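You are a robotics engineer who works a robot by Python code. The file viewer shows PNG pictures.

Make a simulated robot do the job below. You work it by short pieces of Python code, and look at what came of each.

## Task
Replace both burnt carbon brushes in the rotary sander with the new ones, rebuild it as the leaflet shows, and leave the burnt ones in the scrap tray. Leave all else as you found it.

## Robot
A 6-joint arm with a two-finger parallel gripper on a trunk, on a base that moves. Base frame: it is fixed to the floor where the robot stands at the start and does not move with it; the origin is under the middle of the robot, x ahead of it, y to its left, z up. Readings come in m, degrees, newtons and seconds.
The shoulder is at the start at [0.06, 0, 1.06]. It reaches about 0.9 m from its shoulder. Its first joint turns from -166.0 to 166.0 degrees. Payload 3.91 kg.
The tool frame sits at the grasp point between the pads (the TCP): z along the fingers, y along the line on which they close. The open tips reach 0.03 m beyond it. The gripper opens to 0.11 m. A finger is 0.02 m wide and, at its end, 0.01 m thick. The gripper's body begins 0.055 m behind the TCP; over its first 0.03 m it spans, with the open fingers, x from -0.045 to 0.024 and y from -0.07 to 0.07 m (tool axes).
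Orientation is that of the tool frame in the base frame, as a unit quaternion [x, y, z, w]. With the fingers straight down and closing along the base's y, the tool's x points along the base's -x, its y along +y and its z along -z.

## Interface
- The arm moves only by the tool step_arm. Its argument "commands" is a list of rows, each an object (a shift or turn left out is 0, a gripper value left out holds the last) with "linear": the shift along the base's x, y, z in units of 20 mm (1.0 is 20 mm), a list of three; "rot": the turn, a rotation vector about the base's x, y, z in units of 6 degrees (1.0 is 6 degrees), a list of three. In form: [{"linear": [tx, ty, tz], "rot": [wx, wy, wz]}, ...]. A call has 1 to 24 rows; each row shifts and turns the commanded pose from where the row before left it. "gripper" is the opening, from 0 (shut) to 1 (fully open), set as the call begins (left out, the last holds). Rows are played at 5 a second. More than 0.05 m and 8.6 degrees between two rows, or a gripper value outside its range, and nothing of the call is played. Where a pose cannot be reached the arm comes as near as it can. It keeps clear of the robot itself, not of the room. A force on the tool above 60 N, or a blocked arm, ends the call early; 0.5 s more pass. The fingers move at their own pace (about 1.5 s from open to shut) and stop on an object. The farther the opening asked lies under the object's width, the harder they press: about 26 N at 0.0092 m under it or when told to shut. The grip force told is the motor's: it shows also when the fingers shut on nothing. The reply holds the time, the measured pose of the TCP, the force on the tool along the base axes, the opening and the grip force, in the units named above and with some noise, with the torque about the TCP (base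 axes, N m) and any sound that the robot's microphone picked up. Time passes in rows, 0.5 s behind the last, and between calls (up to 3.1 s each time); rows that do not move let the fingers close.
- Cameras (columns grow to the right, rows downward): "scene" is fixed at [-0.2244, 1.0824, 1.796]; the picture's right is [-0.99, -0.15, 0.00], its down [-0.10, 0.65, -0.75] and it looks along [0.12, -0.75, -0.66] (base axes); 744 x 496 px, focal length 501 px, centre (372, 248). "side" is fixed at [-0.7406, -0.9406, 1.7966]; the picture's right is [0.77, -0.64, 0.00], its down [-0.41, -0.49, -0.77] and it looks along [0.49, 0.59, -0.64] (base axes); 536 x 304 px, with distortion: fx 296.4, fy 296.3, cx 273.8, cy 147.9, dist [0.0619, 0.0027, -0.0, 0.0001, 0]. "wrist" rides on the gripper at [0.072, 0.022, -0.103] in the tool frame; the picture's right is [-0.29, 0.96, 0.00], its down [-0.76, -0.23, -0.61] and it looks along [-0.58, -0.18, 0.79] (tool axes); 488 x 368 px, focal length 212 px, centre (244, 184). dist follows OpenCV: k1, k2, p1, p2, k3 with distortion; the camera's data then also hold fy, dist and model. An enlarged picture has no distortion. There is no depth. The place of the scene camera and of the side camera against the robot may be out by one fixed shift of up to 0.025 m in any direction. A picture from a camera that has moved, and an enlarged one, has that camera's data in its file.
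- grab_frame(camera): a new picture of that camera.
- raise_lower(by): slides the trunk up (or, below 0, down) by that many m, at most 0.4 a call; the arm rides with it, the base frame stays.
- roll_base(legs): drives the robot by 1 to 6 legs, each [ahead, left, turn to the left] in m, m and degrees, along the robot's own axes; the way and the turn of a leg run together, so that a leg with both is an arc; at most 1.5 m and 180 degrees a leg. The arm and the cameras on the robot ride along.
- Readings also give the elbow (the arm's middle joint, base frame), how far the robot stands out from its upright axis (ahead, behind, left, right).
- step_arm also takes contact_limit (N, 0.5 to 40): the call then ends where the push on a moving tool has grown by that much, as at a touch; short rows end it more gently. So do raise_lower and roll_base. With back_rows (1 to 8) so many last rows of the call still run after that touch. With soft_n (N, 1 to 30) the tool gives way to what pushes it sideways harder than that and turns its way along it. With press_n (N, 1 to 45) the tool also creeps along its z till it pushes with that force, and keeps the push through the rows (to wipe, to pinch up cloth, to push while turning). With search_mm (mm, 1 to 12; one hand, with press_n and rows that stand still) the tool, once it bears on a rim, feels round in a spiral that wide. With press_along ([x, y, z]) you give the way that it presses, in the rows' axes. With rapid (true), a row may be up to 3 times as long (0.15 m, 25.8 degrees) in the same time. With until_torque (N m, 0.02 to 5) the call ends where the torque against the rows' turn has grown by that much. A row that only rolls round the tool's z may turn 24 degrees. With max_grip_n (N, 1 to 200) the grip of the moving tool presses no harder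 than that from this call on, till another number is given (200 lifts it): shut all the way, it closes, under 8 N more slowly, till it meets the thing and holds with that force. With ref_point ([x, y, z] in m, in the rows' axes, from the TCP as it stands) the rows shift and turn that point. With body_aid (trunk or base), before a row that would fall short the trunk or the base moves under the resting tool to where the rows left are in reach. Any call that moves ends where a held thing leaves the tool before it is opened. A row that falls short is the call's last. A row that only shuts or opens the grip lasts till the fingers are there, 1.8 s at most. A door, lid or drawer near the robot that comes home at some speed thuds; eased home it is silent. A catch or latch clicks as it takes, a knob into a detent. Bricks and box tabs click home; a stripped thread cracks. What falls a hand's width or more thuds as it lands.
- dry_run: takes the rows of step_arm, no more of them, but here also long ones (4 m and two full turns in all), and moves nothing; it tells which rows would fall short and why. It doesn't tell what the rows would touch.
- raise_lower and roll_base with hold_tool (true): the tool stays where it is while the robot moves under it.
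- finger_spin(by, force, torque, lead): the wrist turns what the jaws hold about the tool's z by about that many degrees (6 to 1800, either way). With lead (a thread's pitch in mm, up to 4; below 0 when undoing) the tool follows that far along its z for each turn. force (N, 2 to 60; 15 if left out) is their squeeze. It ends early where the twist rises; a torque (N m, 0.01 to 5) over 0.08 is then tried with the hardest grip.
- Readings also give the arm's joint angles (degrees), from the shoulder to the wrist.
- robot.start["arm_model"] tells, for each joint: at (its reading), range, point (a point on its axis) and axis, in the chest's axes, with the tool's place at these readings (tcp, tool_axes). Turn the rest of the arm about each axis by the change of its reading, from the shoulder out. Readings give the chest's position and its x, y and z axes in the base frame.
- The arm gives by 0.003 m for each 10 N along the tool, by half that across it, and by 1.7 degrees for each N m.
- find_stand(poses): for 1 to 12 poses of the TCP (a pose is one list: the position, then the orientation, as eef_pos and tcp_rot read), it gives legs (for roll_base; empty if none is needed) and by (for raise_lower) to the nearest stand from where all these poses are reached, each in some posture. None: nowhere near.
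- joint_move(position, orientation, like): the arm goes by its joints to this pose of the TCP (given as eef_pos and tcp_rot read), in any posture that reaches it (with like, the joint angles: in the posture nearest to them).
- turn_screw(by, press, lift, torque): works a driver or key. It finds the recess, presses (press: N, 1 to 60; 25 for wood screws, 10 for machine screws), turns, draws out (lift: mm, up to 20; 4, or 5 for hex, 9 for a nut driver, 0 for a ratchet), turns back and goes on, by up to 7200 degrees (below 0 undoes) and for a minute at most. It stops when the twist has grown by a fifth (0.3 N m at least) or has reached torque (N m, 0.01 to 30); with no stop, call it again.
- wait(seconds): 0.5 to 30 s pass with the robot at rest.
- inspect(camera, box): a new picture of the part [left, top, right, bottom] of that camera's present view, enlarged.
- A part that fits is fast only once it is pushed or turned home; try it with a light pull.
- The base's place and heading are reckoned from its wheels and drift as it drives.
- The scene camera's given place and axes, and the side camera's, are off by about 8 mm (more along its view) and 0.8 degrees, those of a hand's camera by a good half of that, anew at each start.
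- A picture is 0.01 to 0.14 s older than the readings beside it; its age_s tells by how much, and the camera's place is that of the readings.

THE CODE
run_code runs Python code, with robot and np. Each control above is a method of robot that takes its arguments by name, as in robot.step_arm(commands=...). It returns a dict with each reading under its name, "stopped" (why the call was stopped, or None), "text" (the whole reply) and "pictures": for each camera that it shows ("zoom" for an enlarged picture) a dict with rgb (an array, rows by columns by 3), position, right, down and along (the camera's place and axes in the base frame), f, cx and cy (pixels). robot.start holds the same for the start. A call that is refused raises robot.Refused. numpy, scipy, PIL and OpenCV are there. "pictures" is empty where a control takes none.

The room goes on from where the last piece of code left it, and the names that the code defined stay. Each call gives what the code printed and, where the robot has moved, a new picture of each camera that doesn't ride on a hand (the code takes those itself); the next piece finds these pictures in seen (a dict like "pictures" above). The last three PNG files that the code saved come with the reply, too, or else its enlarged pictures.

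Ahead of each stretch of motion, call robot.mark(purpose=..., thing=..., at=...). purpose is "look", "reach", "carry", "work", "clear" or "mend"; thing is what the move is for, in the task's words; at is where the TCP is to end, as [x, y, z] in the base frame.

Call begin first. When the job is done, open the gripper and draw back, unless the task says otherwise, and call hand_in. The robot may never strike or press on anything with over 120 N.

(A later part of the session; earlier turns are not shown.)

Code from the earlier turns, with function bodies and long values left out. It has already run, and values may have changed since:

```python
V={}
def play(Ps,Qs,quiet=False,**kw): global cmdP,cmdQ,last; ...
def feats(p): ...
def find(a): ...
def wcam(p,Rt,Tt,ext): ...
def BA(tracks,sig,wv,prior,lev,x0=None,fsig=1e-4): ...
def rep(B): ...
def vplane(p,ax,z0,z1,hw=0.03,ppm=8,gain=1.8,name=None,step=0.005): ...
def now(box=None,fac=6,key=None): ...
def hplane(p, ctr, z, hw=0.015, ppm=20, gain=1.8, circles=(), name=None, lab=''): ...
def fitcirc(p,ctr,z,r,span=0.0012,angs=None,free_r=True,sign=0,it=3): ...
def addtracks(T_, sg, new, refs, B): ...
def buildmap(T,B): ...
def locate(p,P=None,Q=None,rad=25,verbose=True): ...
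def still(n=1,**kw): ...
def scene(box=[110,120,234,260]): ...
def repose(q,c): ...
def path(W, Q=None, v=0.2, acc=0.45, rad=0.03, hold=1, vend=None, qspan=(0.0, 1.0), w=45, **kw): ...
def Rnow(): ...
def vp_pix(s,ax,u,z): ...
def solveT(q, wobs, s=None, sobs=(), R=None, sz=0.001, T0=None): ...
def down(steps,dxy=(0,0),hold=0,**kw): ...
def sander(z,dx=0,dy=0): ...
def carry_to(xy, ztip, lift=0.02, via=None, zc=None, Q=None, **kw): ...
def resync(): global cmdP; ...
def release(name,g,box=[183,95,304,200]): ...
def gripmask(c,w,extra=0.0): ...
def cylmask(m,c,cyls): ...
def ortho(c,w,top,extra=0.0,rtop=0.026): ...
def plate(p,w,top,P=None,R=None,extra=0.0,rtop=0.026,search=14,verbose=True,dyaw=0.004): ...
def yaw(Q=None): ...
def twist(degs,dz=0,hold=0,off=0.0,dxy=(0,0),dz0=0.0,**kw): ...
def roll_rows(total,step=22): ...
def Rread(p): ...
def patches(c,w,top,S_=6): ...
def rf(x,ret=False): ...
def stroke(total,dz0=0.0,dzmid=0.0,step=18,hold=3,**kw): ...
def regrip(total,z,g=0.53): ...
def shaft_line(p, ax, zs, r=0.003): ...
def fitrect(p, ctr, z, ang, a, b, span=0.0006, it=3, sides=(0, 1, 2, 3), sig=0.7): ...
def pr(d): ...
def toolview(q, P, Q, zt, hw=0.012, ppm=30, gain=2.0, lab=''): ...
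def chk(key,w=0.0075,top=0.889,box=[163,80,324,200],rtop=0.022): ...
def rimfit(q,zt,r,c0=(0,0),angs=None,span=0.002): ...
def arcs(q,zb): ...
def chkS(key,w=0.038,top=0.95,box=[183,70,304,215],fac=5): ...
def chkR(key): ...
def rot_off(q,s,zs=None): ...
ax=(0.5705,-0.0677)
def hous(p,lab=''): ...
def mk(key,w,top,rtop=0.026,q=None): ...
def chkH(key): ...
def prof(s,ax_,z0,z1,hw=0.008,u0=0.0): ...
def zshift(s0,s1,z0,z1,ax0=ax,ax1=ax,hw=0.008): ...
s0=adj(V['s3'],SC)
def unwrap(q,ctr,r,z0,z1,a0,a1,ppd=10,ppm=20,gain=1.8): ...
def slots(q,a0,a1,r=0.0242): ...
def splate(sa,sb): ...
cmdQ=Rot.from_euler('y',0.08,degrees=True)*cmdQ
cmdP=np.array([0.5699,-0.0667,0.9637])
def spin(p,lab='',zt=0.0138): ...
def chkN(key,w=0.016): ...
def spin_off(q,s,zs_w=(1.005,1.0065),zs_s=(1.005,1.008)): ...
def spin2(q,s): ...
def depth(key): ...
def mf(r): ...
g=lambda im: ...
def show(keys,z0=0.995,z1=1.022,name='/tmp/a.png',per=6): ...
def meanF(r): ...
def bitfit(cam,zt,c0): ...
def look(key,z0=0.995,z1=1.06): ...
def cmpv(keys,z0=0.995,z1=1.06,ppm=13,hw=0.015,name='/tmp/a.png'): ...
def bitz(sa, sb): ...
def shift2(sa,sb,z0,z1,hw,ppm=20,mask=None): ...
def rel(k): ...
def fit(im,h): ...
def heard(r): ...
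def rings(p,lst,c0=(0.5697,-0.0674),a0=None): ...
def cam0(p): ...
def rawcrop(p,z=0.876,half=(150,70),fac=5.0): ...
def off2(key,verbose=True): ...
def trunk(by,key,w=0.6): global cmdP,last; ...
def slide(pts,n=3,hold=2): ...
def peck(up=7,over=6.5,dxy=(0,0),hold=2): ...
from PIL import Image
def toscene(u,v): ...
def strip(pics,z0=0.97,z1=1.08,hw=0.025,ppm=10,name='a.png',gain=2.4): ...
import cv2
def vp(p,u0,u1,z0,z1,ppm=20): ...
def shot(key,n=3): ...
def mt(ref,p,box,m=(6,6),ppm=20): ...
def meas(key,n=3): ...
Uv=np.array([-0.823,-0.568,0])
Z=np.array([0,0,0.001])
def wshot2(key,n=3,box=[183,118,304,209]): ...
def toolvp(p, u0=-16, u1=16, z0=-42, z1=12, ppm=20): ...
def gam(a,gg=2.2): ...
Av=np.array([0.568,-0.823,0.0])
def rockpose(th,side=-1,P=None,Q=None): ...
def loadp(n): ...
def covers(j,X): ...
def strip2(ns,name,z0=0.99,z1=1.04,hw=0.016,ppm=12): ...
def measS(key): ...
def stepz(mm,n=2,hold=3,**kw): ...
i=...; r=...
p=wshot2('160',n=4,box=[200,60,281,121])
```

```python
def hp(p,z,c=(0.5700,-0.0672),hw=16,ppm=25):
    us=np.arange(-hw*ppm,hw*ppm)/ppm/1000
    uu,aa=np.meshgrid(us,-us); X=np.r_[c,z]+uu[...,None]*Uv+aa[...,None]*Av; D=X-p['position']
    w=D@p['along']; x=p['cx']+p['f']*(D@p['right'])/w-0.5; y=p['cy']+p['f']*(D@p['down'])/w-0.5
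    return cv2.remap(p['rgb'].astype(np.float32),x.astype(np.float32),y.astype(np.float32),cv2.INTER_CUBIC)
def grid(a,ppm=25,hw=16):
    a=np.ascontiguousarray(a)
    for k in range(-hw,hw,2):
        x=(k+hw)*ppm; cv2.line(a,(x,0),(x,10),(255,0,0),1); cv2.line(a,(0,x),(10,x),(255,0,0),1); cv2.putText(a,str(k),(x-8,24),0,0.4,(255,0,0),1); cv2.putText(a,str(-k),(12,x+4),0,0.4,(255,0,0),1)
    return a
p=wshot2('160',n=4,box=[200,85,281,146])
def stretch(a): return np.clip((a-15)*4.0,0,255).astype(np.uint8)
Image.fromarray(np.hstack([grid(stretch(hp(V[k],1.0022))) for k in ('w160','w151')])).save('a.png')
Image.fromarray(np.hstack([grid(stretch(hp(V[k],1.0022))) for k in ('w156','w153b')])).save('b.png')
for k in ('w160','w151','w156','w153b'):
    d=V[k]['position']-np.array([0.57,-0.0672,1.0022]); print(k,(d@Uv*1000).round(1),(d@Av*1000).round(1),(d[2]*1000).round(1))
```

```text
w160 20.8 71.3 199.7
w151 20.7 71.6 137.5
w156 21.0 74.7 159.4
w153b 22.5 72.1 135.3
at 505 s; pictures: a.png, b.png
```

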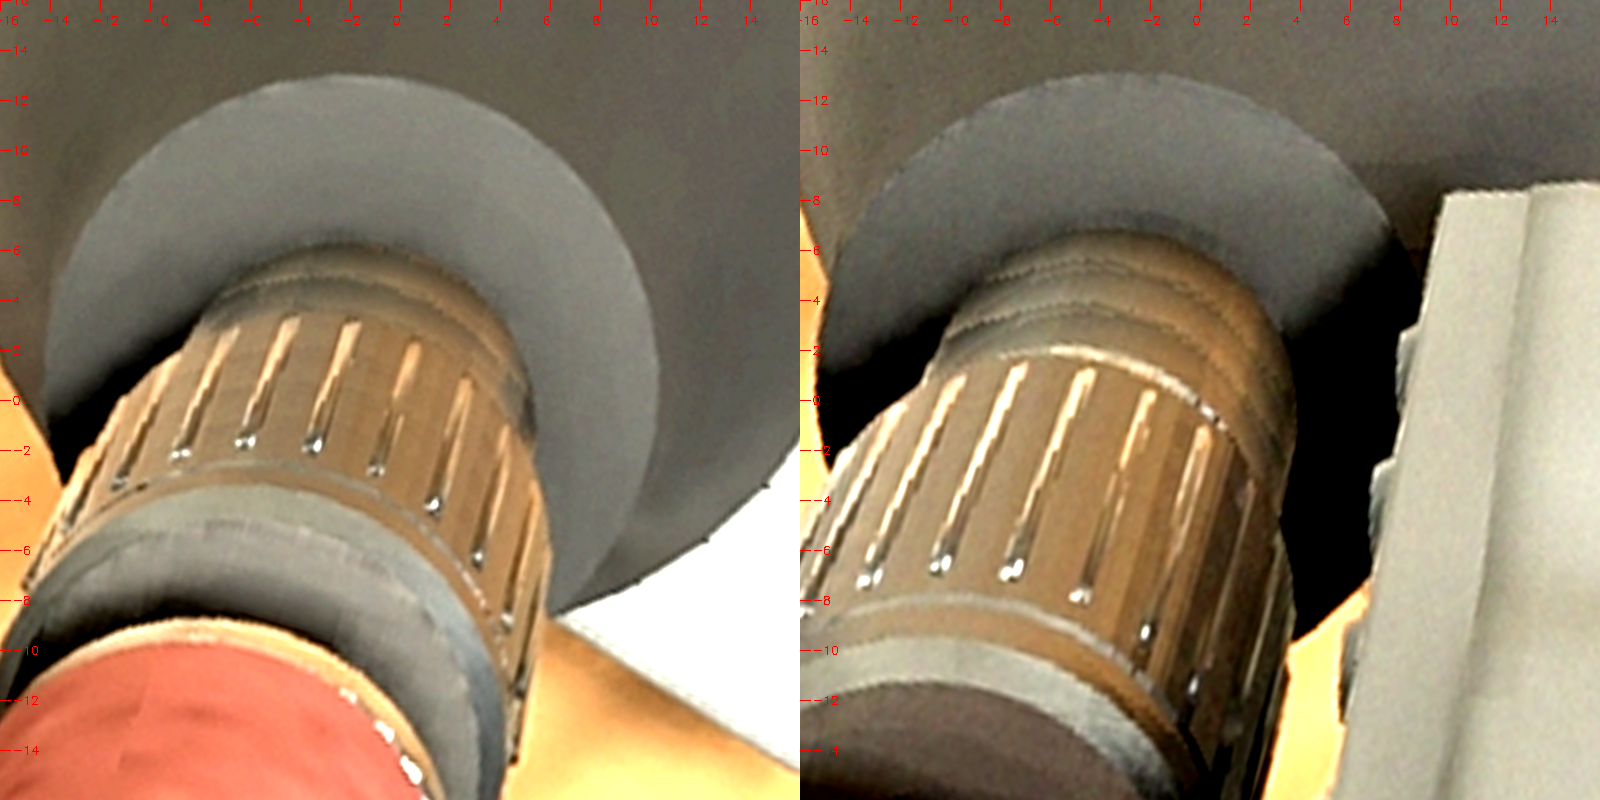

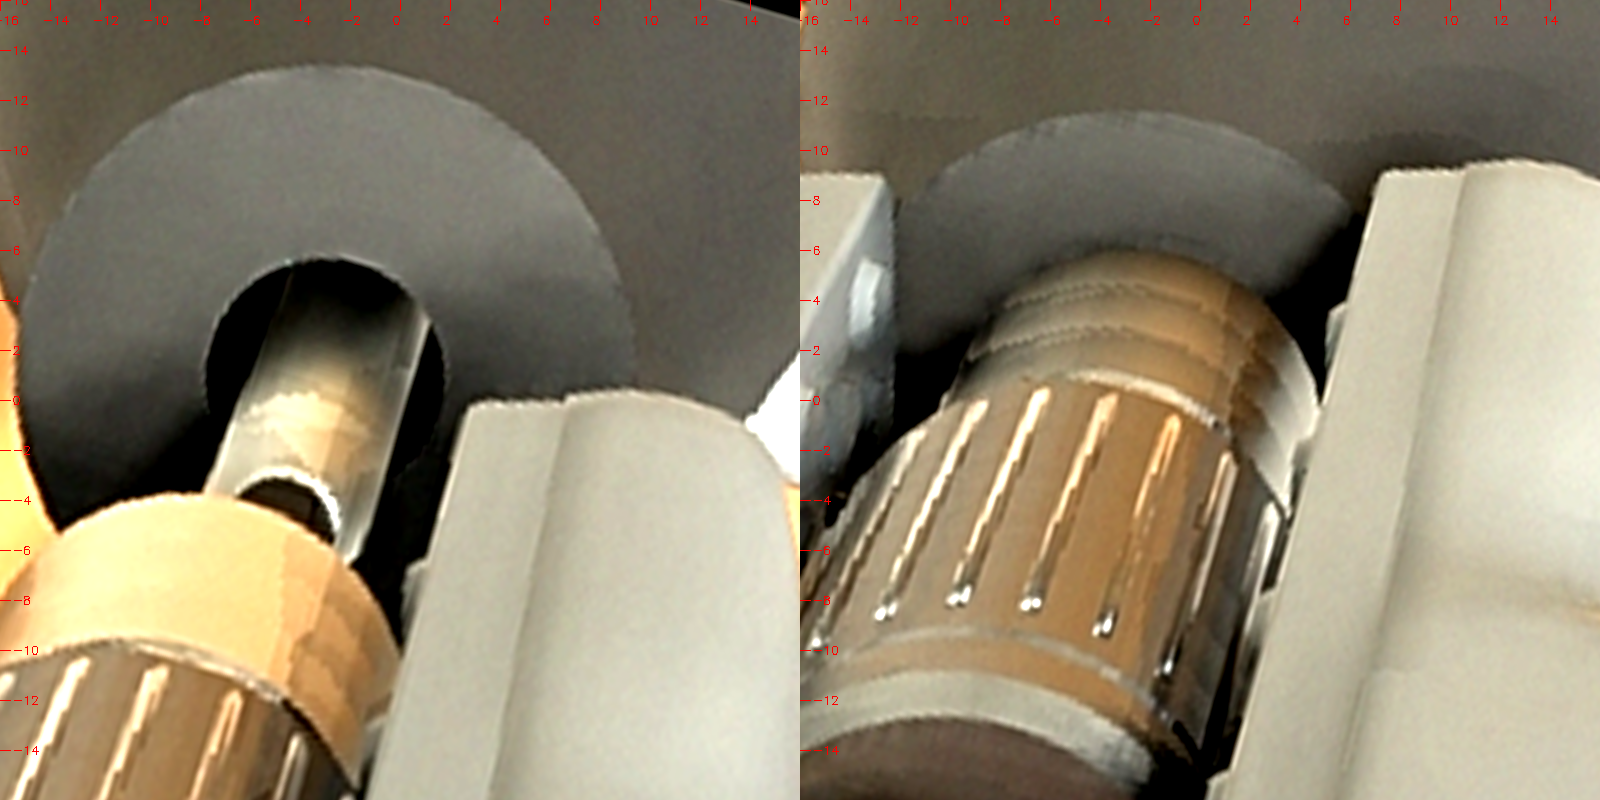

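```python
W0=hp(V['w160'],1.0022)
def wmatch(p):
    B=hp(p,1.0022)
    def m(A,B,x0,x1,y0,y1,mg=70):
        t=A[y0:y1,x0:x1]; ya=max(0,y0-mg); xa=max(0,x0-mg); s=B[ya:y1+mg,xa:x1+mg]
        c=cv2.matchTemplate(s,t,cv2.TM_CCOEFF_NORMED); i,j=np.unravel_index(c.argmax(),c.shape); return np.array([(j+xa-x0)/25,-(i+ya-y0)/25,c.max()])
    n=m(W0,B,110,600,60,215); s=m(W0,B,200,500,228,300)
    return n,s
def two(key):
    nt=measS(key); p=wshot2(key,n=3,box=[200,85,281,146]); n,s=wmatch(p); w=(s-n)[:2]*0.93
    sp=mt(V['s160_1'],V['s'+key],(-8,8,997,1013),(3,3)); 
    # w[1]=da-0.32dz ; sp[1]=dz+0.566da
    dz=(sp[1]-0.566*w[1])/1.181; da=w[1]+0.32*dz
    print('   vs 160: dz',round(dz,2),'da',round(da,2),'du',round(w[0],2),round(sp[0],2),'q',round(n[2],2),round(s[2],2),round(sp[2],2)); return dz
for i,(mm,n) in enumerate([(0.5,1),(0.5,1),(0.5,1),(0.5,1)]):
    r=stepz(mm,n); h=heard(r); print(i,round(cmdP[2],4),r['eef_pos'],meanF(r),h)
    dz=two(f'161_{i}')
    if h or dz<-0.5 or meanF(r)[2]>5.5: break
strip([s0,V['s160_1'],V[f's161_{i}']],z0=0.99,z1=1.065,hw=0.016,ppm=14)
```

```text
0 1.0971 [0.5705, -0.0656, 1.0983] [ 0.15 -0.23  3.32] []
161_0 sleeve [-0.1  -0.25  0.89] nut [-0.4  -0.2   0.77] spindle [-1.    0.05  0.83] nose [0. 0. 1.]
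   vs 160: dz -0.88 da 0.24 du -0.6 -0.85 q 0.97 0.87 0.96
at 506 s; pictures: scene, side, a.png
```

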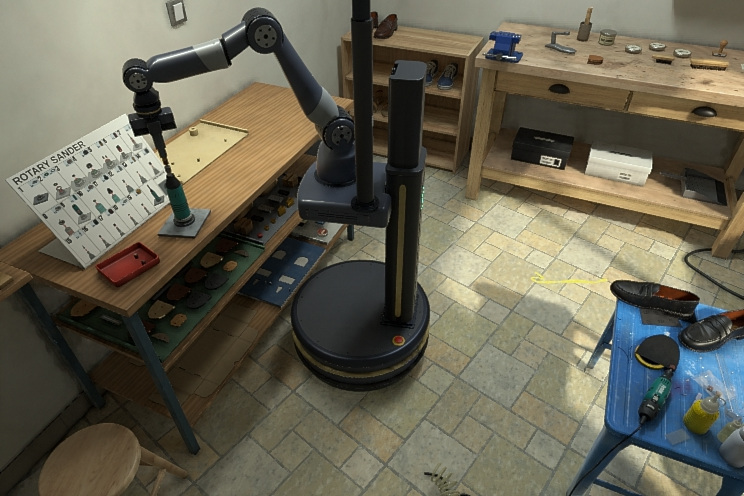

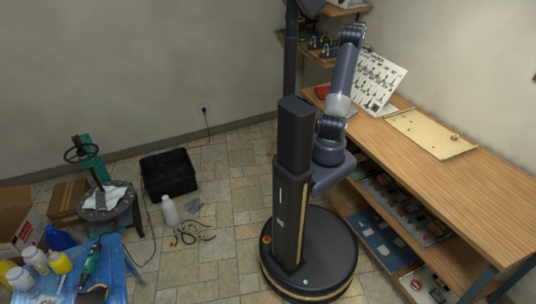

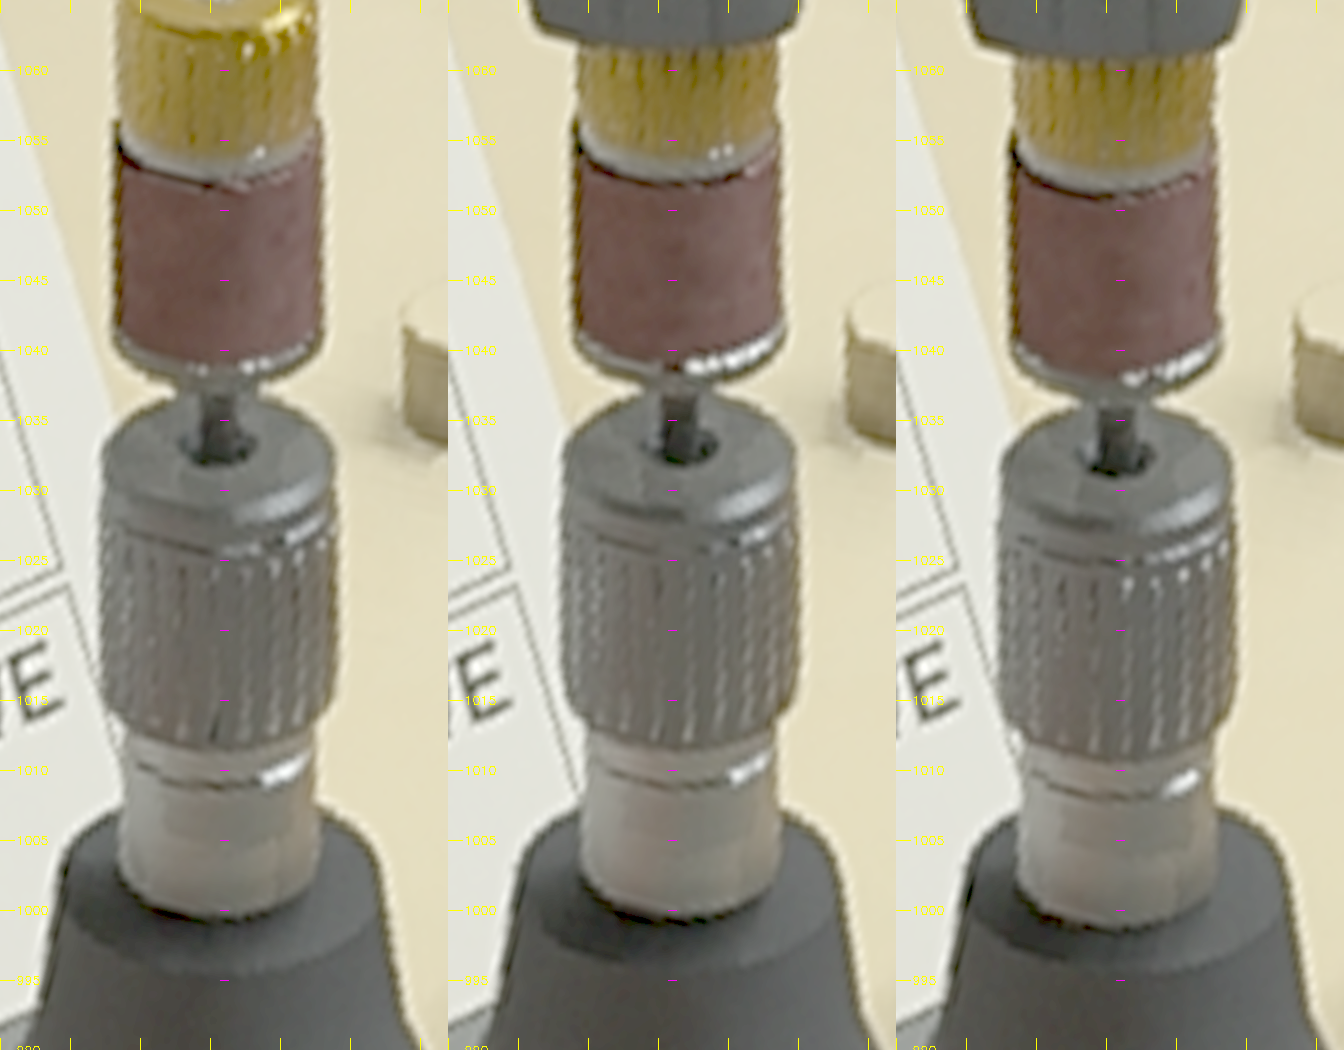

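```python
print(scene((110,120,234,260))['rgb'].shape)
ps=[scene((110,120,234,260)) for _ in range(3)]
pn=dict(ps[0]); pn['rgb']=np.mean([x['rgb'] for x in ps],0).round().astype(np.uint8)
V['sfull162']=pn
for nm,b in [('nose top',(-15,15,990,1000)),('nose/teal edge',(-20,20,945,965)),('black rings',(-20,20,880,915)),('housing foot',(-20,20,848,868)),('collar',(-32,32,828,848)),('stand front',(-70,50,785,815))]:
    print(nm, mt(s0,pn,b,(3,3)).round(2))
Image.fromarray(np.hstack([vplane(p,ax,0.80,1.01,hw=0.05,ppm=6,gain=2.2) for p in (s0,pn)])).save('a.png')
Image.fromarray(np.hstack([vplane(p,ax,0.825,0.885,hw=0.036,ppm=13,gain=2.2) for p in (s0,pn)])).save('b.png')
```

```text
(840, 744, 3)
nose top [ 0.7  -0.35  0.98]
nose/teal edge [0.65 0.05 0.97]
black rings [0.75 0.05 0.98]
housing foot [0.45 0.55 0.99]
collar [0.8  0.05 0.95]
stand front [ 0.6  -0.2   0.99]
at 506 s; pictures: a.png, b.png
```

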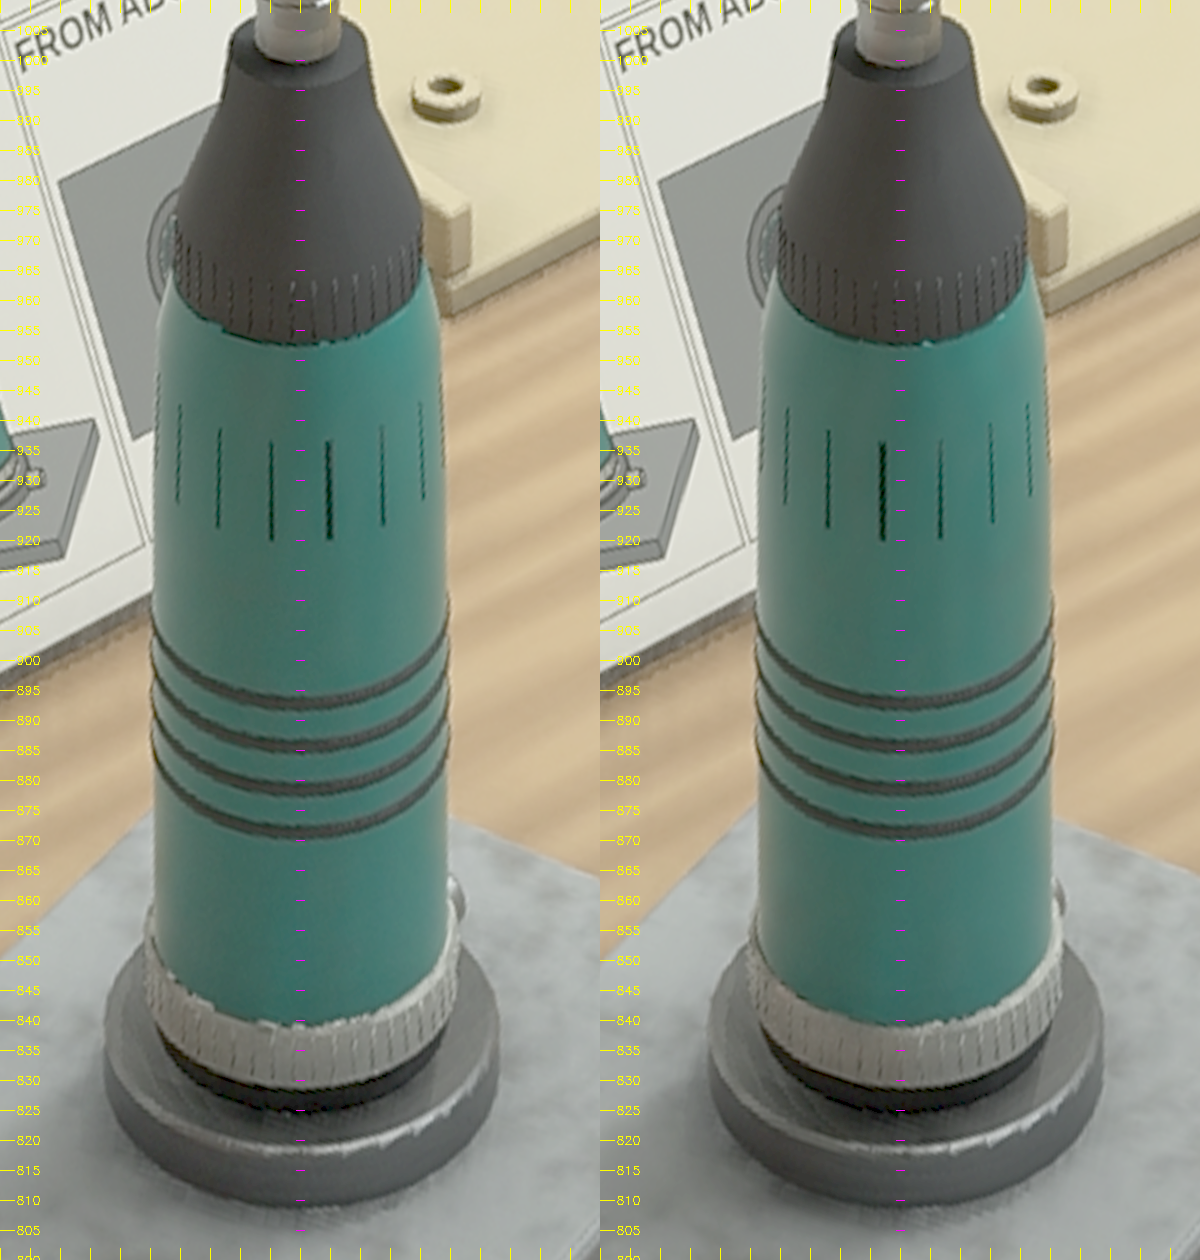

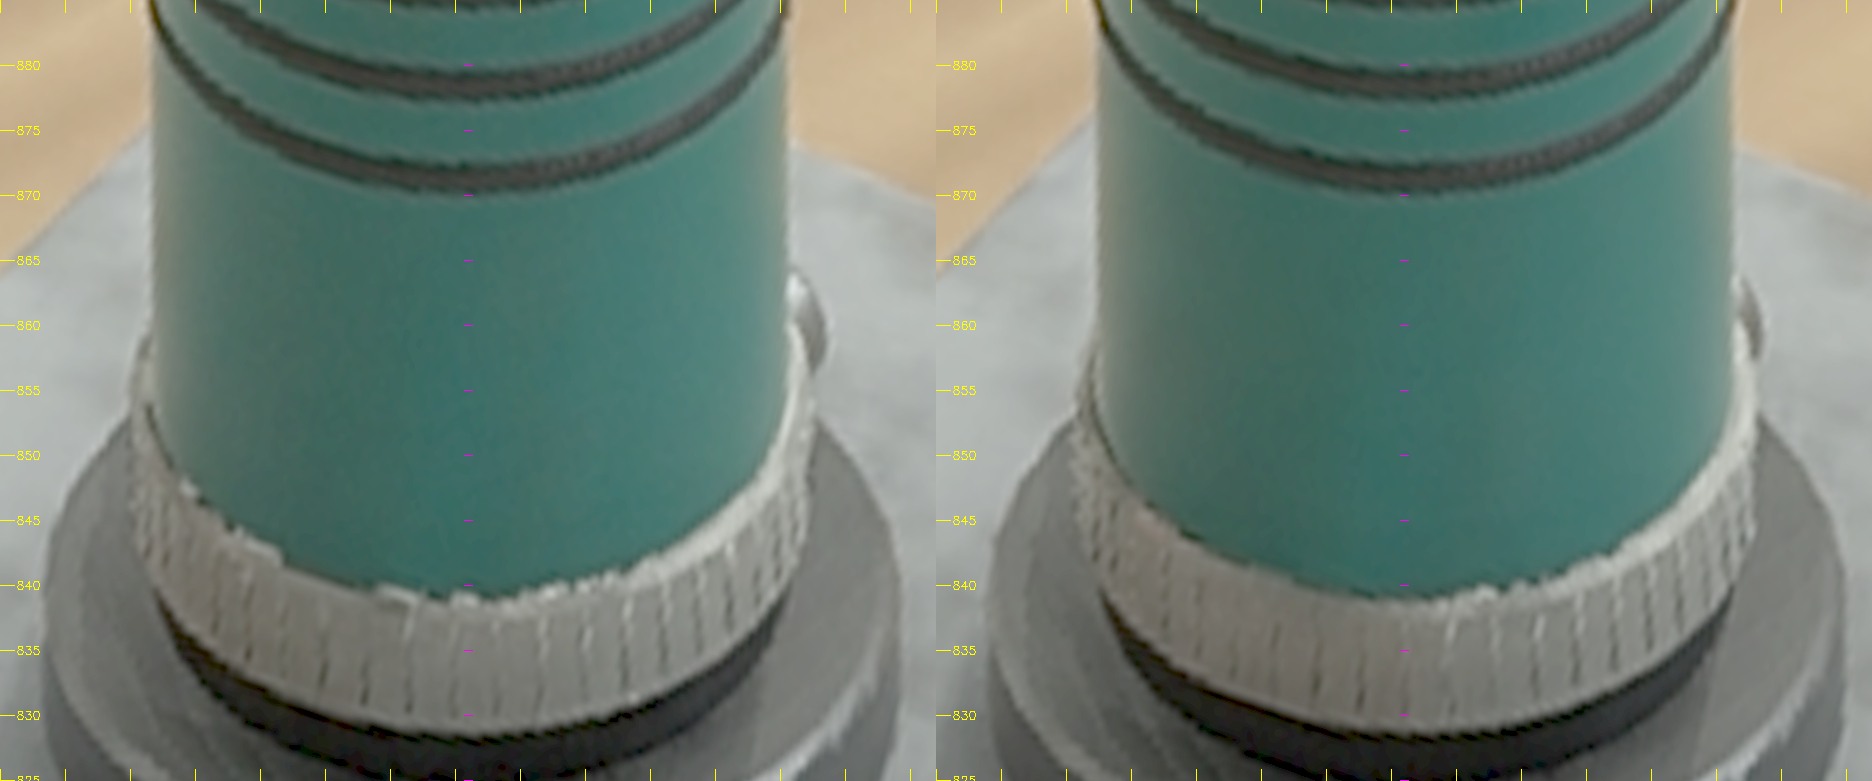

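```python
from scipy.ndimage import map_coordinates, gaussian_filter
from scipy.optimize import minimize
def projp(p,X):
    D=X-p['position']; w=D@p['along']; return p['cx']+p['f']*(D@p['right'])/w-0.5, p['cy']+p['f']*(D@p['down'])/w-0.5
def ringscore(p,img,c,r,z,angs,dr=0.00025):
    e=np.stack([np.cos(angs),np.sin(angs),0*angs],-1); C=np.r_[c,z]
    def s(rr):
        x,y=projp(p,C+e*rr); return np.stack([map_coordinates(img[...,k],[y,x],order=1,mode='nearest') for k in range(3)],-1)
    return s(r+dr)-s(r-dr)
def offs(p,d=0.0,rn=0.0122,rs=0.0076,secn=70,secs=55,c0=(0.5715,-0.0665),show=None):
    img=gaussian_filter(np.sqrt(p['rgb'].astype(float)),(0.8,0.8,0))
    dv=p['position'][:2]-np.array(c0); a0=np.arctan2(dv[1],dv[0])
    an=a0+np.radians(np.linspace(-secn,secn,60)); asp=a0+np.radians(np.linspace(-secs,secs,50))
    zn=1.0022; zs=1.0037+d/1000
    def fn(c): return np.clip(-ringscore(p,img,c,rn,zn,an).mean(1),-0.6,0.6).mean()
    def fsq(c):
        g=ringscore(p,img,c,rs,zs,asp); return np.clip(np.linalg.norm(g,axis=1),0,1.2).mean()
    def search(f,c,w,st):
        best=max(((f(np.array(c)+(i,j)),i,j) for i in np.arange(-w,w+1e-9,st) for j in np.arange(-w,w+1e-9,st))); return np.array(c)+best[1:],best[0]
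    cn,qn=search(fn,c0,0.0045,0.0003); cn,qn=search(fn,cn,0.0003,0.00005)
    cs,qs=search(fsq,cn,0.0018,0.0002); cs,qs=search(fsq,cs,0.0002,0.00005)
    if show is not None:
        im=np.ascontiguousarray(gam(p['rgb'])); im=cv2.resize(im,None,fx=2,fy=2,interpolation=cv2.INTER_CUBIC)
        for c,r,z,aa in ((cn,rn,zn,an),(cs,rs,zs,asp)):
            x,y=projp(p,np.r_[c,z]+r*np.stack([np.cos(aa),np.sin(aa),0*aa],-1))
            for xi,yi in list(zip(x,y))[::3]: cv2.circle(im,(int(round(2*xi+0.5)),int(round(2*yi+0.5))),1,(255,0,0),-1)
        x,y=projp(p,np.r_[cn,zn]); x=int(2*x);y=int(2*y); im=np.pad(im,((250,250),(250,250),(0,0))); show.append(im[y+250-230:y+250+120,x+250-220:x+250+220])
    o=(cs-cn)*1000; return o,np.array([o@Uv[:2],o@Av[:2]]),round(qn,2),round(qs,2)
sh=[]
for n in (186,190,191,192,193,199,200,205):
    p=loadp(f'{n}_zoom'); x,y=projp(p,np.array([0.562,-0.065,1.0022]))
    print(n,round(p['f']),round(x),round(y),p['rgb'].shape)
for k,d in (('w151',-0.3),('w153b',-0.3),('w160',0.6),('w161_0',-0.3)): print(k,[np.round(x,2) for x in offs(V[k],d,show=sh)])
Image.fromarray(np.hstack(sh)).save('a.png')
```

```text
186 941 212 -49 (368, 488, 3)
190 849 344 236 (368, 488, 3)
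191 849 152 236 (368, 488, 3)
192 849 344 20 (368, 488, 3)
193 849 152 20 (368, 488, 3)
199 849 616 476 (368, 488, 3)
200 849 252 476 (368, 488, 3)
205 849 252 224 (368, 488, 3)
w151 [array([-0.45,  1.75]), array([-0.62, -1.7 ]), np.float64(0.24), np.float64(0.94)]
w153b [array([-0.8,  0.5]), array([ 0.37, -0.87]), np.float64(0.21), np.float64(1.0)]
w160 [array([-1.05,  1.85]), array([-0.19, -2.12]), np.float64(0.6), np.float64(0.78)]
w161_0 [array([0. , 1.3]), array([-0.74, -1.07]), np.float64(0.6), np.float64(1.12)]
at 506 s; pictures: a.png
```

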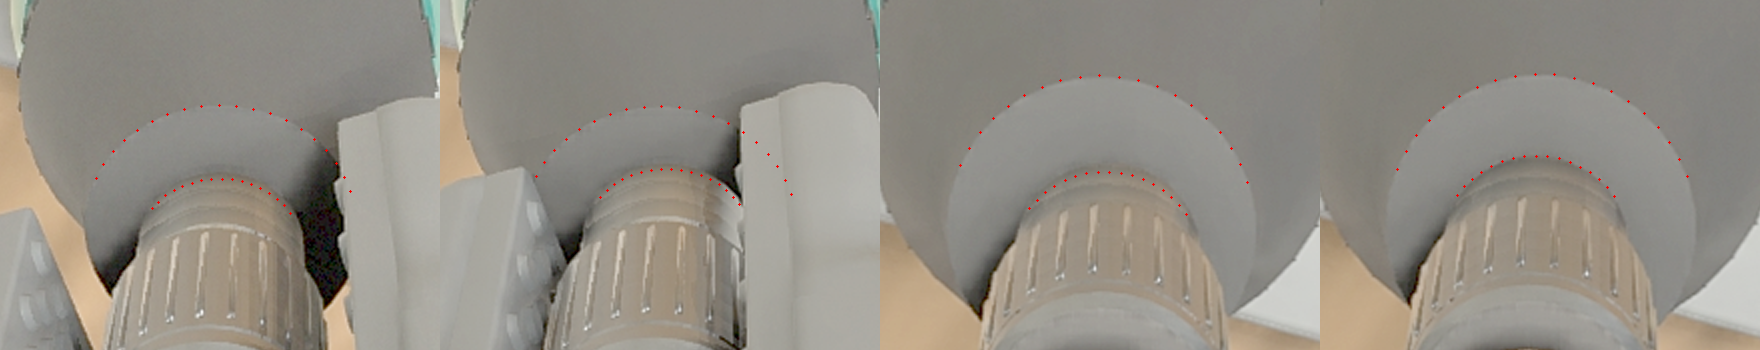

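```python
def offs(p,d=0.0,rn=0.0122,rs=0.0076,secn=60,secs=50,c0=(0.5715,-0.0665),show=None,thr=0.55):
    img=gaussian_filter(np.sqrt(p['rgb'].astype(float)),(0.9,0.9,0))
    dv=p['position'][:2]-np.array(c0); a0=np.arctan2(dv[1],dv[0])
    an=a0+np.radians(np.linspace(-secn,secn,60)); asp=a0+np.radians(np.linspace(-secs,secs,50))
    zn=1.0022; zs=1.0037+d/1000
    def fn(c):
        g=ringscore(p,img,c,rn,zn,an); return np.clip(-g.mean(1),-0.6,0.6).mean()-0.5*np.clip(np.abs(ringscore(p,img,c,rn-0.001,zn,an).mean(1)),0,0.6).mean()
    def search(f,c,w,st):
        best=max(((f(np.array(c)+(i,j)),i,j) for i in np.arange(-w,w+1e-9,st) for j in np.arange(-w,w+1e-9,st))); return np.array(c)+best[1:],best[0]
    cn,qn=search(fn,c0,0.0045,0.0003); cn,qn=search(fn,cn,0.0003,0.00005)
    rr=np.arange(0.0100,0.0048,-0.00005)
    G=np.array([ringscore(p,img,cn,r,zs,asp,dr=0.0002) for r in rr])   # r, ang, rgb
    S=np.abs(G.mean(2))*0.6+np.abs(G[...,0]-G[...,2])*1.6
    S=gaussian_filter(S,(1,1.0)); pts=[]
    for k in range(len(asp)):
        s=S[:,k]; ii=[i for i in range(1,len(rr)-1) if s[i]>thr and s[i]>=s[i-1] and s[i]>s[i+1]]
        if ii: pts.append(cn+rr[ii[0]]*np.array([np.cos(asp[k]),np.sin(asp[k])]))
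    pts=np.array(pts)
    def fsq(c): return np.exp(-((np.linalg.norm(pts-c,axis=1)-rs)/0.0002)**2).sum()/len(asp)
    cs,qs=search(fsq,cn,0.002,0.0001); cs,qs=search(fsq,cs,0.0001,0.00002)
    if show is not None:
        im=np.ascontiguousarray(gam(p['rgb'])); im=cv2.resize(im,None,fx=2,fy=2,interpolation=cv2.INTER_CUBIC)
        for c,r,z,aa in ((cn,rn,zn,an),(cs,rs,zs,asp)):
            x,y=projp(p,np.r_[c,z]+r*np.stack([np.cos(aa),np.sin(aa),0*aa],-1))
            for xi,yi in list(zip(x,y))[::3]: cv2.circle(im,(int(round(2*xi+0.5)),int(round(2*yi+0.5))),1,(255,0,0),-1)
        x,y=projp(p,np.r_[cn,zn]); x=int(2*x);y=int(2*y); im=np.pad(im,((250,250),(250,250),(0,0))); show.append(im[y+250-230:y+250+120,x+250-220:x+250+220])
    o=(cs-cn)*1000; e=dv/np.linalg.norm(dv); return o,np.array([o@Uv[:2],o@Av[:2]]),np.array([o@e,o@[-e[1],e[0]]]),qn,qs
sh=[]
for n in (190,191,205): print(n,[np.round(x,2) for x in offs(loadp(f'{n}_zoom'),0,show=sh)])
sh.append(sh[-1]*0)
for k,d in (('w151',-0.3),('w153b',-0.3),('w160',0.6),('w161_0',-0.3)): print(k,[np.round(x,2) for x in offs(V[k],d,show=sh)])
Image.fromarray(np.vstack([np.hstack(sh[:4]),np.hstack(sh[4:])])).save('a.png')
```

```text
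190 [array([ 0.7, -0.1]), array([-0.52,  0.48]), array([-0.7 , -0.08]), np.float64(0.55), np.float64(0.65)]
191 [array([ 0.7 , -0.16]), array([-0.49,  0.53]), array([-0.72, -0.02]), np.float64(0.55), np.float64(0.63)]
205 [array([ 0.64, -0.1 ]), array([-0.47,  0.45]), array([-0.64, -0.07]), np.float64(0.55), np.float64(0.75)]
w151 [array([-0.24,  1.12]), array([-0.44, -1.06]), array([-1.14,  0.1 ]), np.float64(0.27), np.float64(0.73)]
w153b [array([-0.78,  0.12]), array([ 0.57, -0.54]), array([-0.33, -0.72]), np.float64(0.22), np.float64(0.73)]
w160 [array([-0.86,  1.  ]), array([ 0.14, -1.31]), array([-1.21, -0.53]), np.float64(0.59), np.float64(0.72)]
w161_0 [array([0.02, 1.28]), array([-0.74, -1.04]), array([-1.2 ,  0.44]), np.float64(0.59), np.float64(0.96)]
at 506 s; pictures: a.png
```

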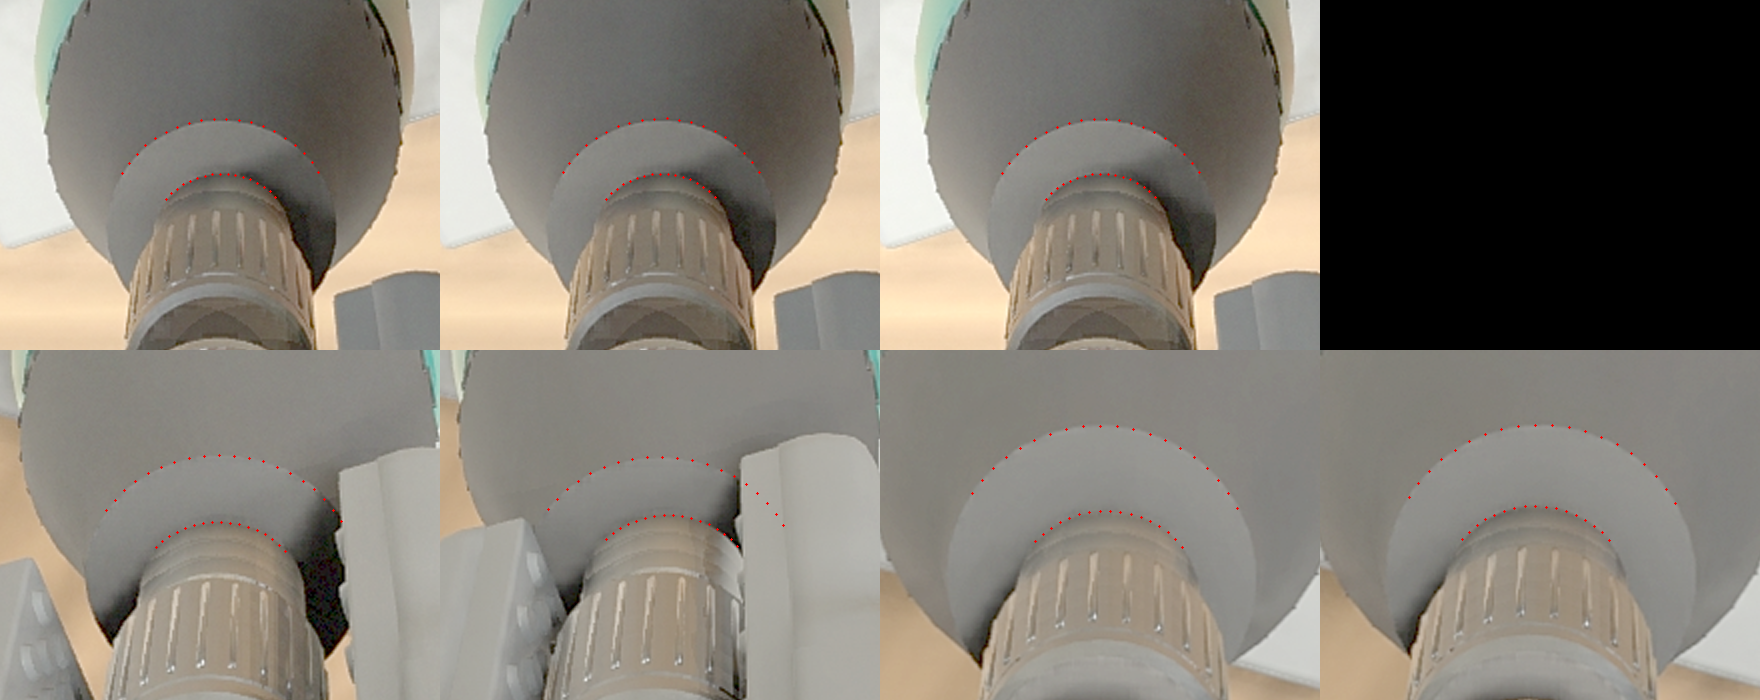

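```python
robot.mark(purpose='reach',thing='collet nut of the spindle',at=[0.5700,-0.0672,1.052])
P0=cmdP.copy()
zs=[1.099,1.102,1.103,1.103]
r=play([np.r_[P0[:2],z] for z in zs[:2]],[cmdQ]*2,quiet=True)
xy=np.array([0.5702,-0.0671])
zs=[1.103,1.103,1.102,1.097,1.087,1.074,1.062,1.055,1.0525,1.0525]
r=play([np.r_[xy,z] for z in zs],[cmdQ]*len(zs),gripper=0.26,contact_limit=6); print(heard(r))
BIAS=0.7
def wbox():
    p=robot.grab_frame(camera='wrist')['pictures']['wrist']; x,y=projp(p,np.array([0.5715,-0.0665,1.0022])); x=int(x);y=int(y); return [x-40,y-38,x+41,y+23]
def state(key,d=-0.3,show=None):
    p=wshot2(key,n=3,box=wbox()); o,ua,re,qn,qs=offs(p,d,show=show)
    dv=p['position'][:2]-np.array([0.5715,-0.0665]); e=dv/np.linalg.norm(dv); o=o+BIAS*e
    s=shot(key); sp=mt(s0,s,(-7,7,996,1004),(3,3)); a=o@Av[:2]
    print(key,'xy',o.round(2),'u,a',round(o@Uv[:2],2),round(a,2),'q',round(qn,2),round(qs,2),'| scene u',round(sp[0]-0.7,2),'d',round(sp[1]-0.05-0.566*a,2),'q',round(sp[2],2))
    return o,sp[1]-0.05-0.566*a
sh=[]; state('163a',show=sh)
if not r['stopped']:
    robot.mark(purpose='work',thing='spindle',at=[0.5702,-0.0671,1.056])
    r=still(4,gripper=0.0); print(heard(r),meanF(r)); state('163b',show=sh)
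    r=stepz(-3.5,3,5); print(heard(r),meanF(r),r['eef_pos']); state('163c',d=2.5,show=sh)
Image.fromarray(np.hstack(sh)).save('b.png'); strip([V['s163'+k] for k in 'abc' if 's163'+k in V],z0=0.99,z1=1.05,hw=0.022)
```

```text
t=510.2 eef=[0.5694, -0.0654, 1.0503] cam=[ 0.5694 -0.0676  1.0509] cmd=[ 0.5702 -0.0671  1.0525] rotErr=[-0.06  0.11  0.13] F=[-0.3, -0.4, -0.6] M=[0.0, 0.01, 0.01] w=0.0291 g=0.1 stop=None joints allow a turn about the tool's z of: [260.0, -70.0]
[]
163a xy [-0.7   0.33] u,a 0.39 -0.67 q 0.53 0.58 | scene u 0.6 d -0.62 q 0.89
t=511.5 eef=[0.5693, -0.0654, 1.0505] cam=[ 0.5694 -0.0676  1.0511] cmd=[ 0.5702 -0.0671  1.0525] rotErr=[-0.12  0.16  0.13] F=[-0.1, 0.0, -0.1] M=[0.0, 0.01, 0.02] w=0.0157 g=25.8 stop=None mean force: [0.01, 0.07, 0.12] | joints allow a turn about the tool's z of: [260.0, -70.0]
[] [0.01 0.07 0.12]
163b xy [-0.68  0.21] u,a 0.44 -0.56 q 0.47 0.64 | scene u 0.5 d -0.58 q 0.96
[] [ 0.2   0.12 -0.71] [0.5704, -0.0671, 1.0552]
163c xy [-0.11  0.79] u,a -0.36 -0.71 q 0.51 0.83 | scene u -0.05 d 3.35 q 0.86
at 513 s; pictures: scene, side, b.png, a.png
```

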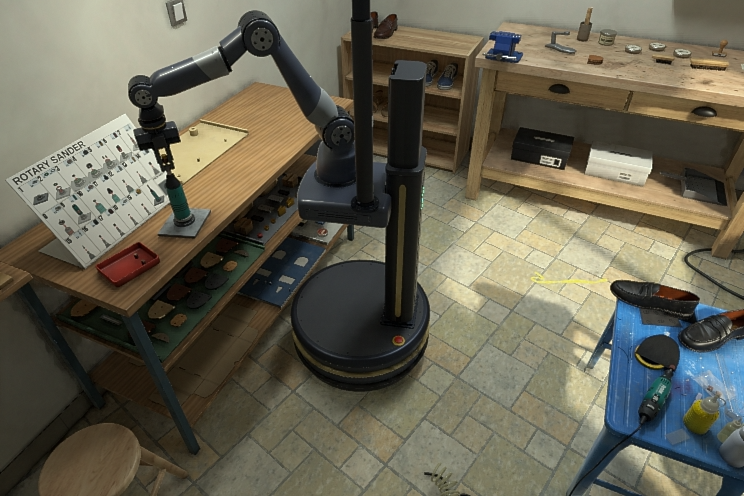

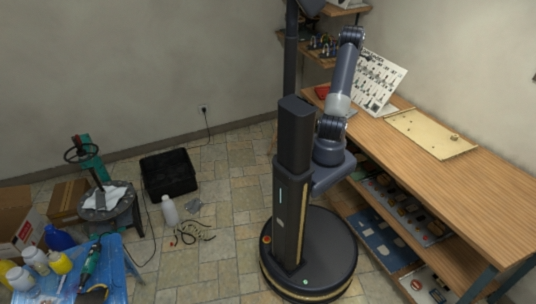

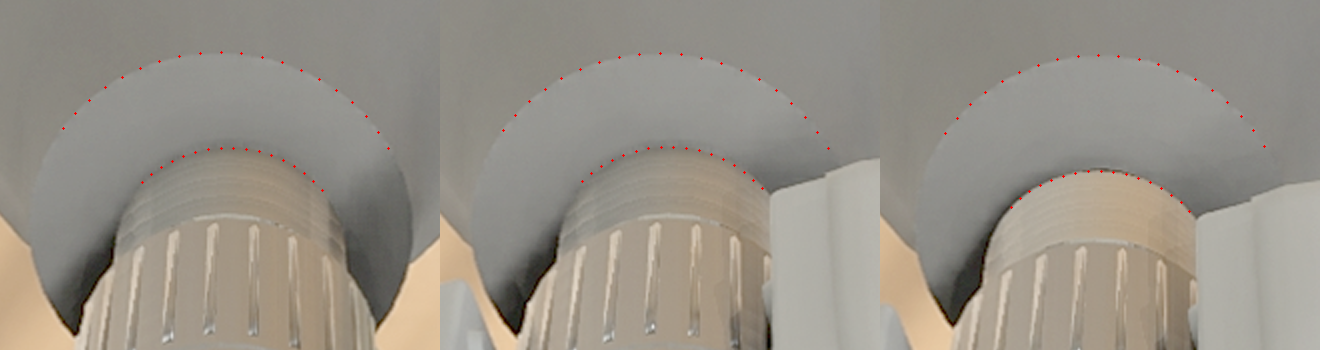

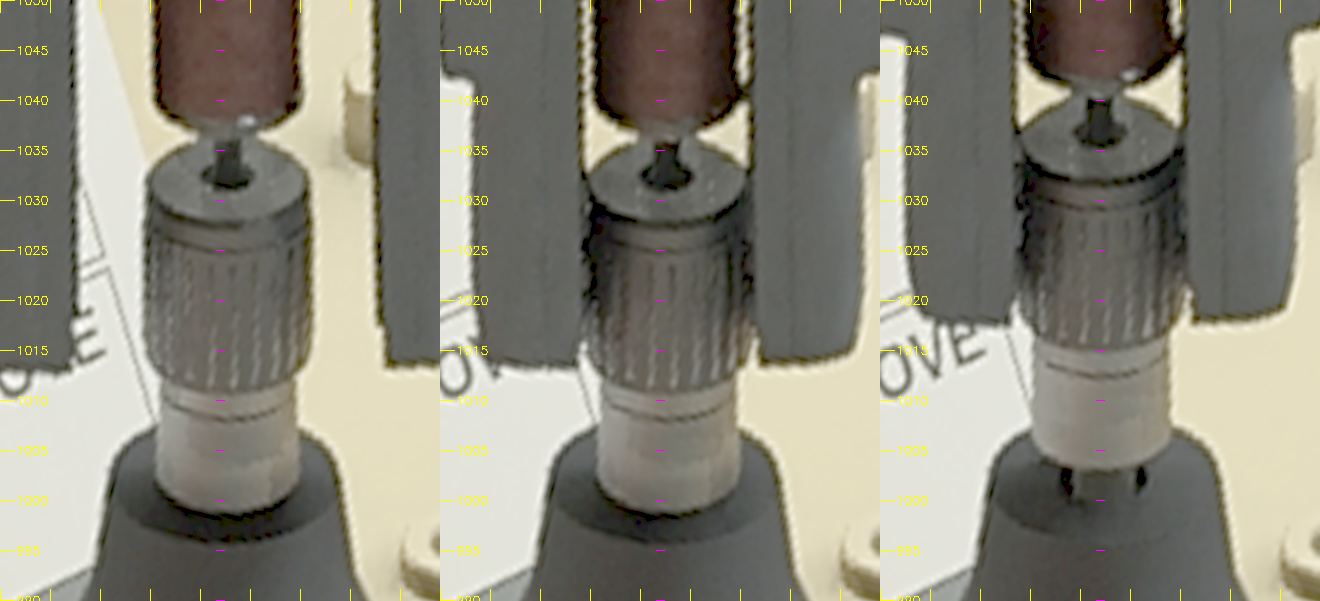

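```python
robot.mark(purpose='mend',thing='spindle',at=[0.5703,-0.0672,1.059])
xy=np.array([0.5703,-0.0672])
zs=[1.060,1.066,1.071,1.073,1.073,1.070,1.066,1.062,1.060,1.0595,1.0595]
r=play([np.r_[xy,z] for z in zs],[cmdQ]*len(zs),contact_limit=3); print(heard(r))
sh=[]; state('164a',d=7,show=sh); print(mt(V['s163c'],V['s164a'],(-7,7,1000,1008),(3,7)))
if not r['stopped']:
    r=still(3,gripper=0.19); print(heard(r)); state('164b',d=0.9,show=sh)
Image.fromarray(np.hstack(sh)).save('b.png'); strip([V['s164'+k] for k in 'ab' if 's164'+k in V],z0=0.99,z1=1.05,hw=0.022)
```

```text
t=515.8 eef=[0.5709, -0.069, 1.0594] cam=[ 0.5721 -0.0683  1.059 ] cmd=[ 0.5703 -0.0672  1.0595] rotErr=[-0.09  0.18  0.1 ] F=[1.0, 0.1, 0.2] M=[-0.02, 0.0, -0.02] w=0.0157 g=25.8 stop=stopped in row 10: the force on the tool changed by as much as was asked; the commanded pose now lies on the row's line, as far along as the tool got joints allow a turn about the tool's z of: [260.0, -70.0] | stopped in row 10: the force on the tool changed by as much as was asked; the commanded pose now lies on the row's line, as far along as the tool got
[]
164a xy [ 0.76 -0.5 ] u,a -0.34 0.85 q 0.54 0.78 | scene u -0.9 d 1.92 q 0.69
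[-0.05   -0.15    0.7983]
at 516 s; pictures: scene, side, b.png, a.png
```

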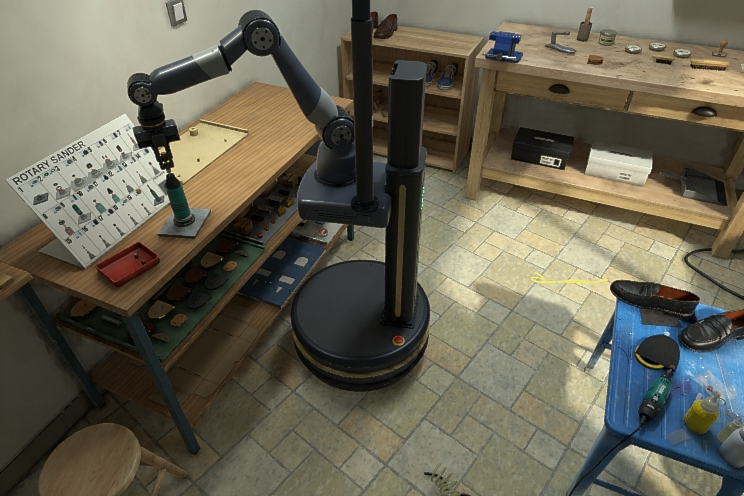

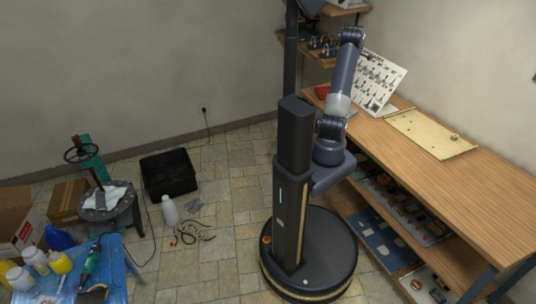

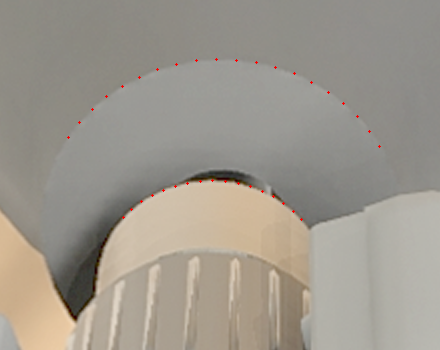

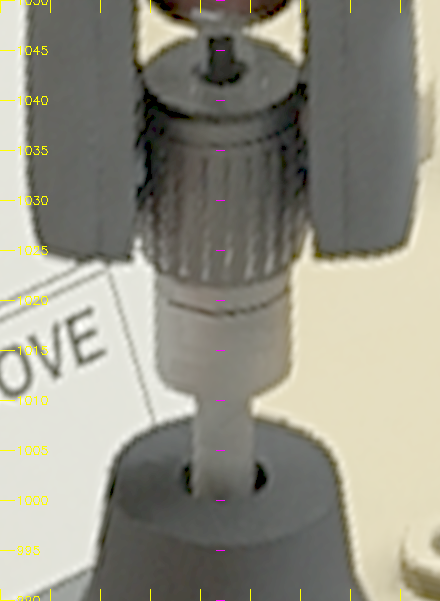

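```python
resync()
robot.mark(purpose='mend',thing='spindle',at=[0.5695,-0.0661,1.058])
P0=cmdP.copy(); P1=np.r_[np.array([0.5703,-0.0672])-Av[:2]*0.0011,P0[2]]
Ps=[P1+Z*0.5,P1+Z*0.5,P1-Z*0.3,P1-Z*1.0,P1-Z*1.6,P1-Z*1.6]
r=play(Ps,[cmdQ]*len(Ps),contact_limit=2.5); print(heard(r))
sh=[]; state('165a',d=7,show=sh); print(mt(V['s164a'],V['s165a'],(-6,6,1015,1025),(3,5)))
strip([V['s164a'],V['s165a']],z0=0.99,z1=1.05,hw=0.022)
```

```text
resync z [ 0.5703 -0.0672  1.0588]
t=517.1 eef=[0.5688, -0.0673, 1.0586] cam=[ 0.57   -0.0668  1.0574] cmd=[ 0.5697 -0.0663  1.0572] rotErr=[-0.11  0.21  0.11] F=[0.9, -0.1, -0.2] M=[0.02, -0.01, 0.0] w=0.0157 g=26.5 stop=None joints allow a turn about the tool's z of: [260.0, -70.0]
[]
165a xy [-0.33  0.17] u,a 0.18 -0.33 q 0.55 0.42 | scene u 0.2 d 3.04 q 0.71
[ 0.15   -3.55    0.9447]
at 517 s; pictures: scene, side, a.png
```

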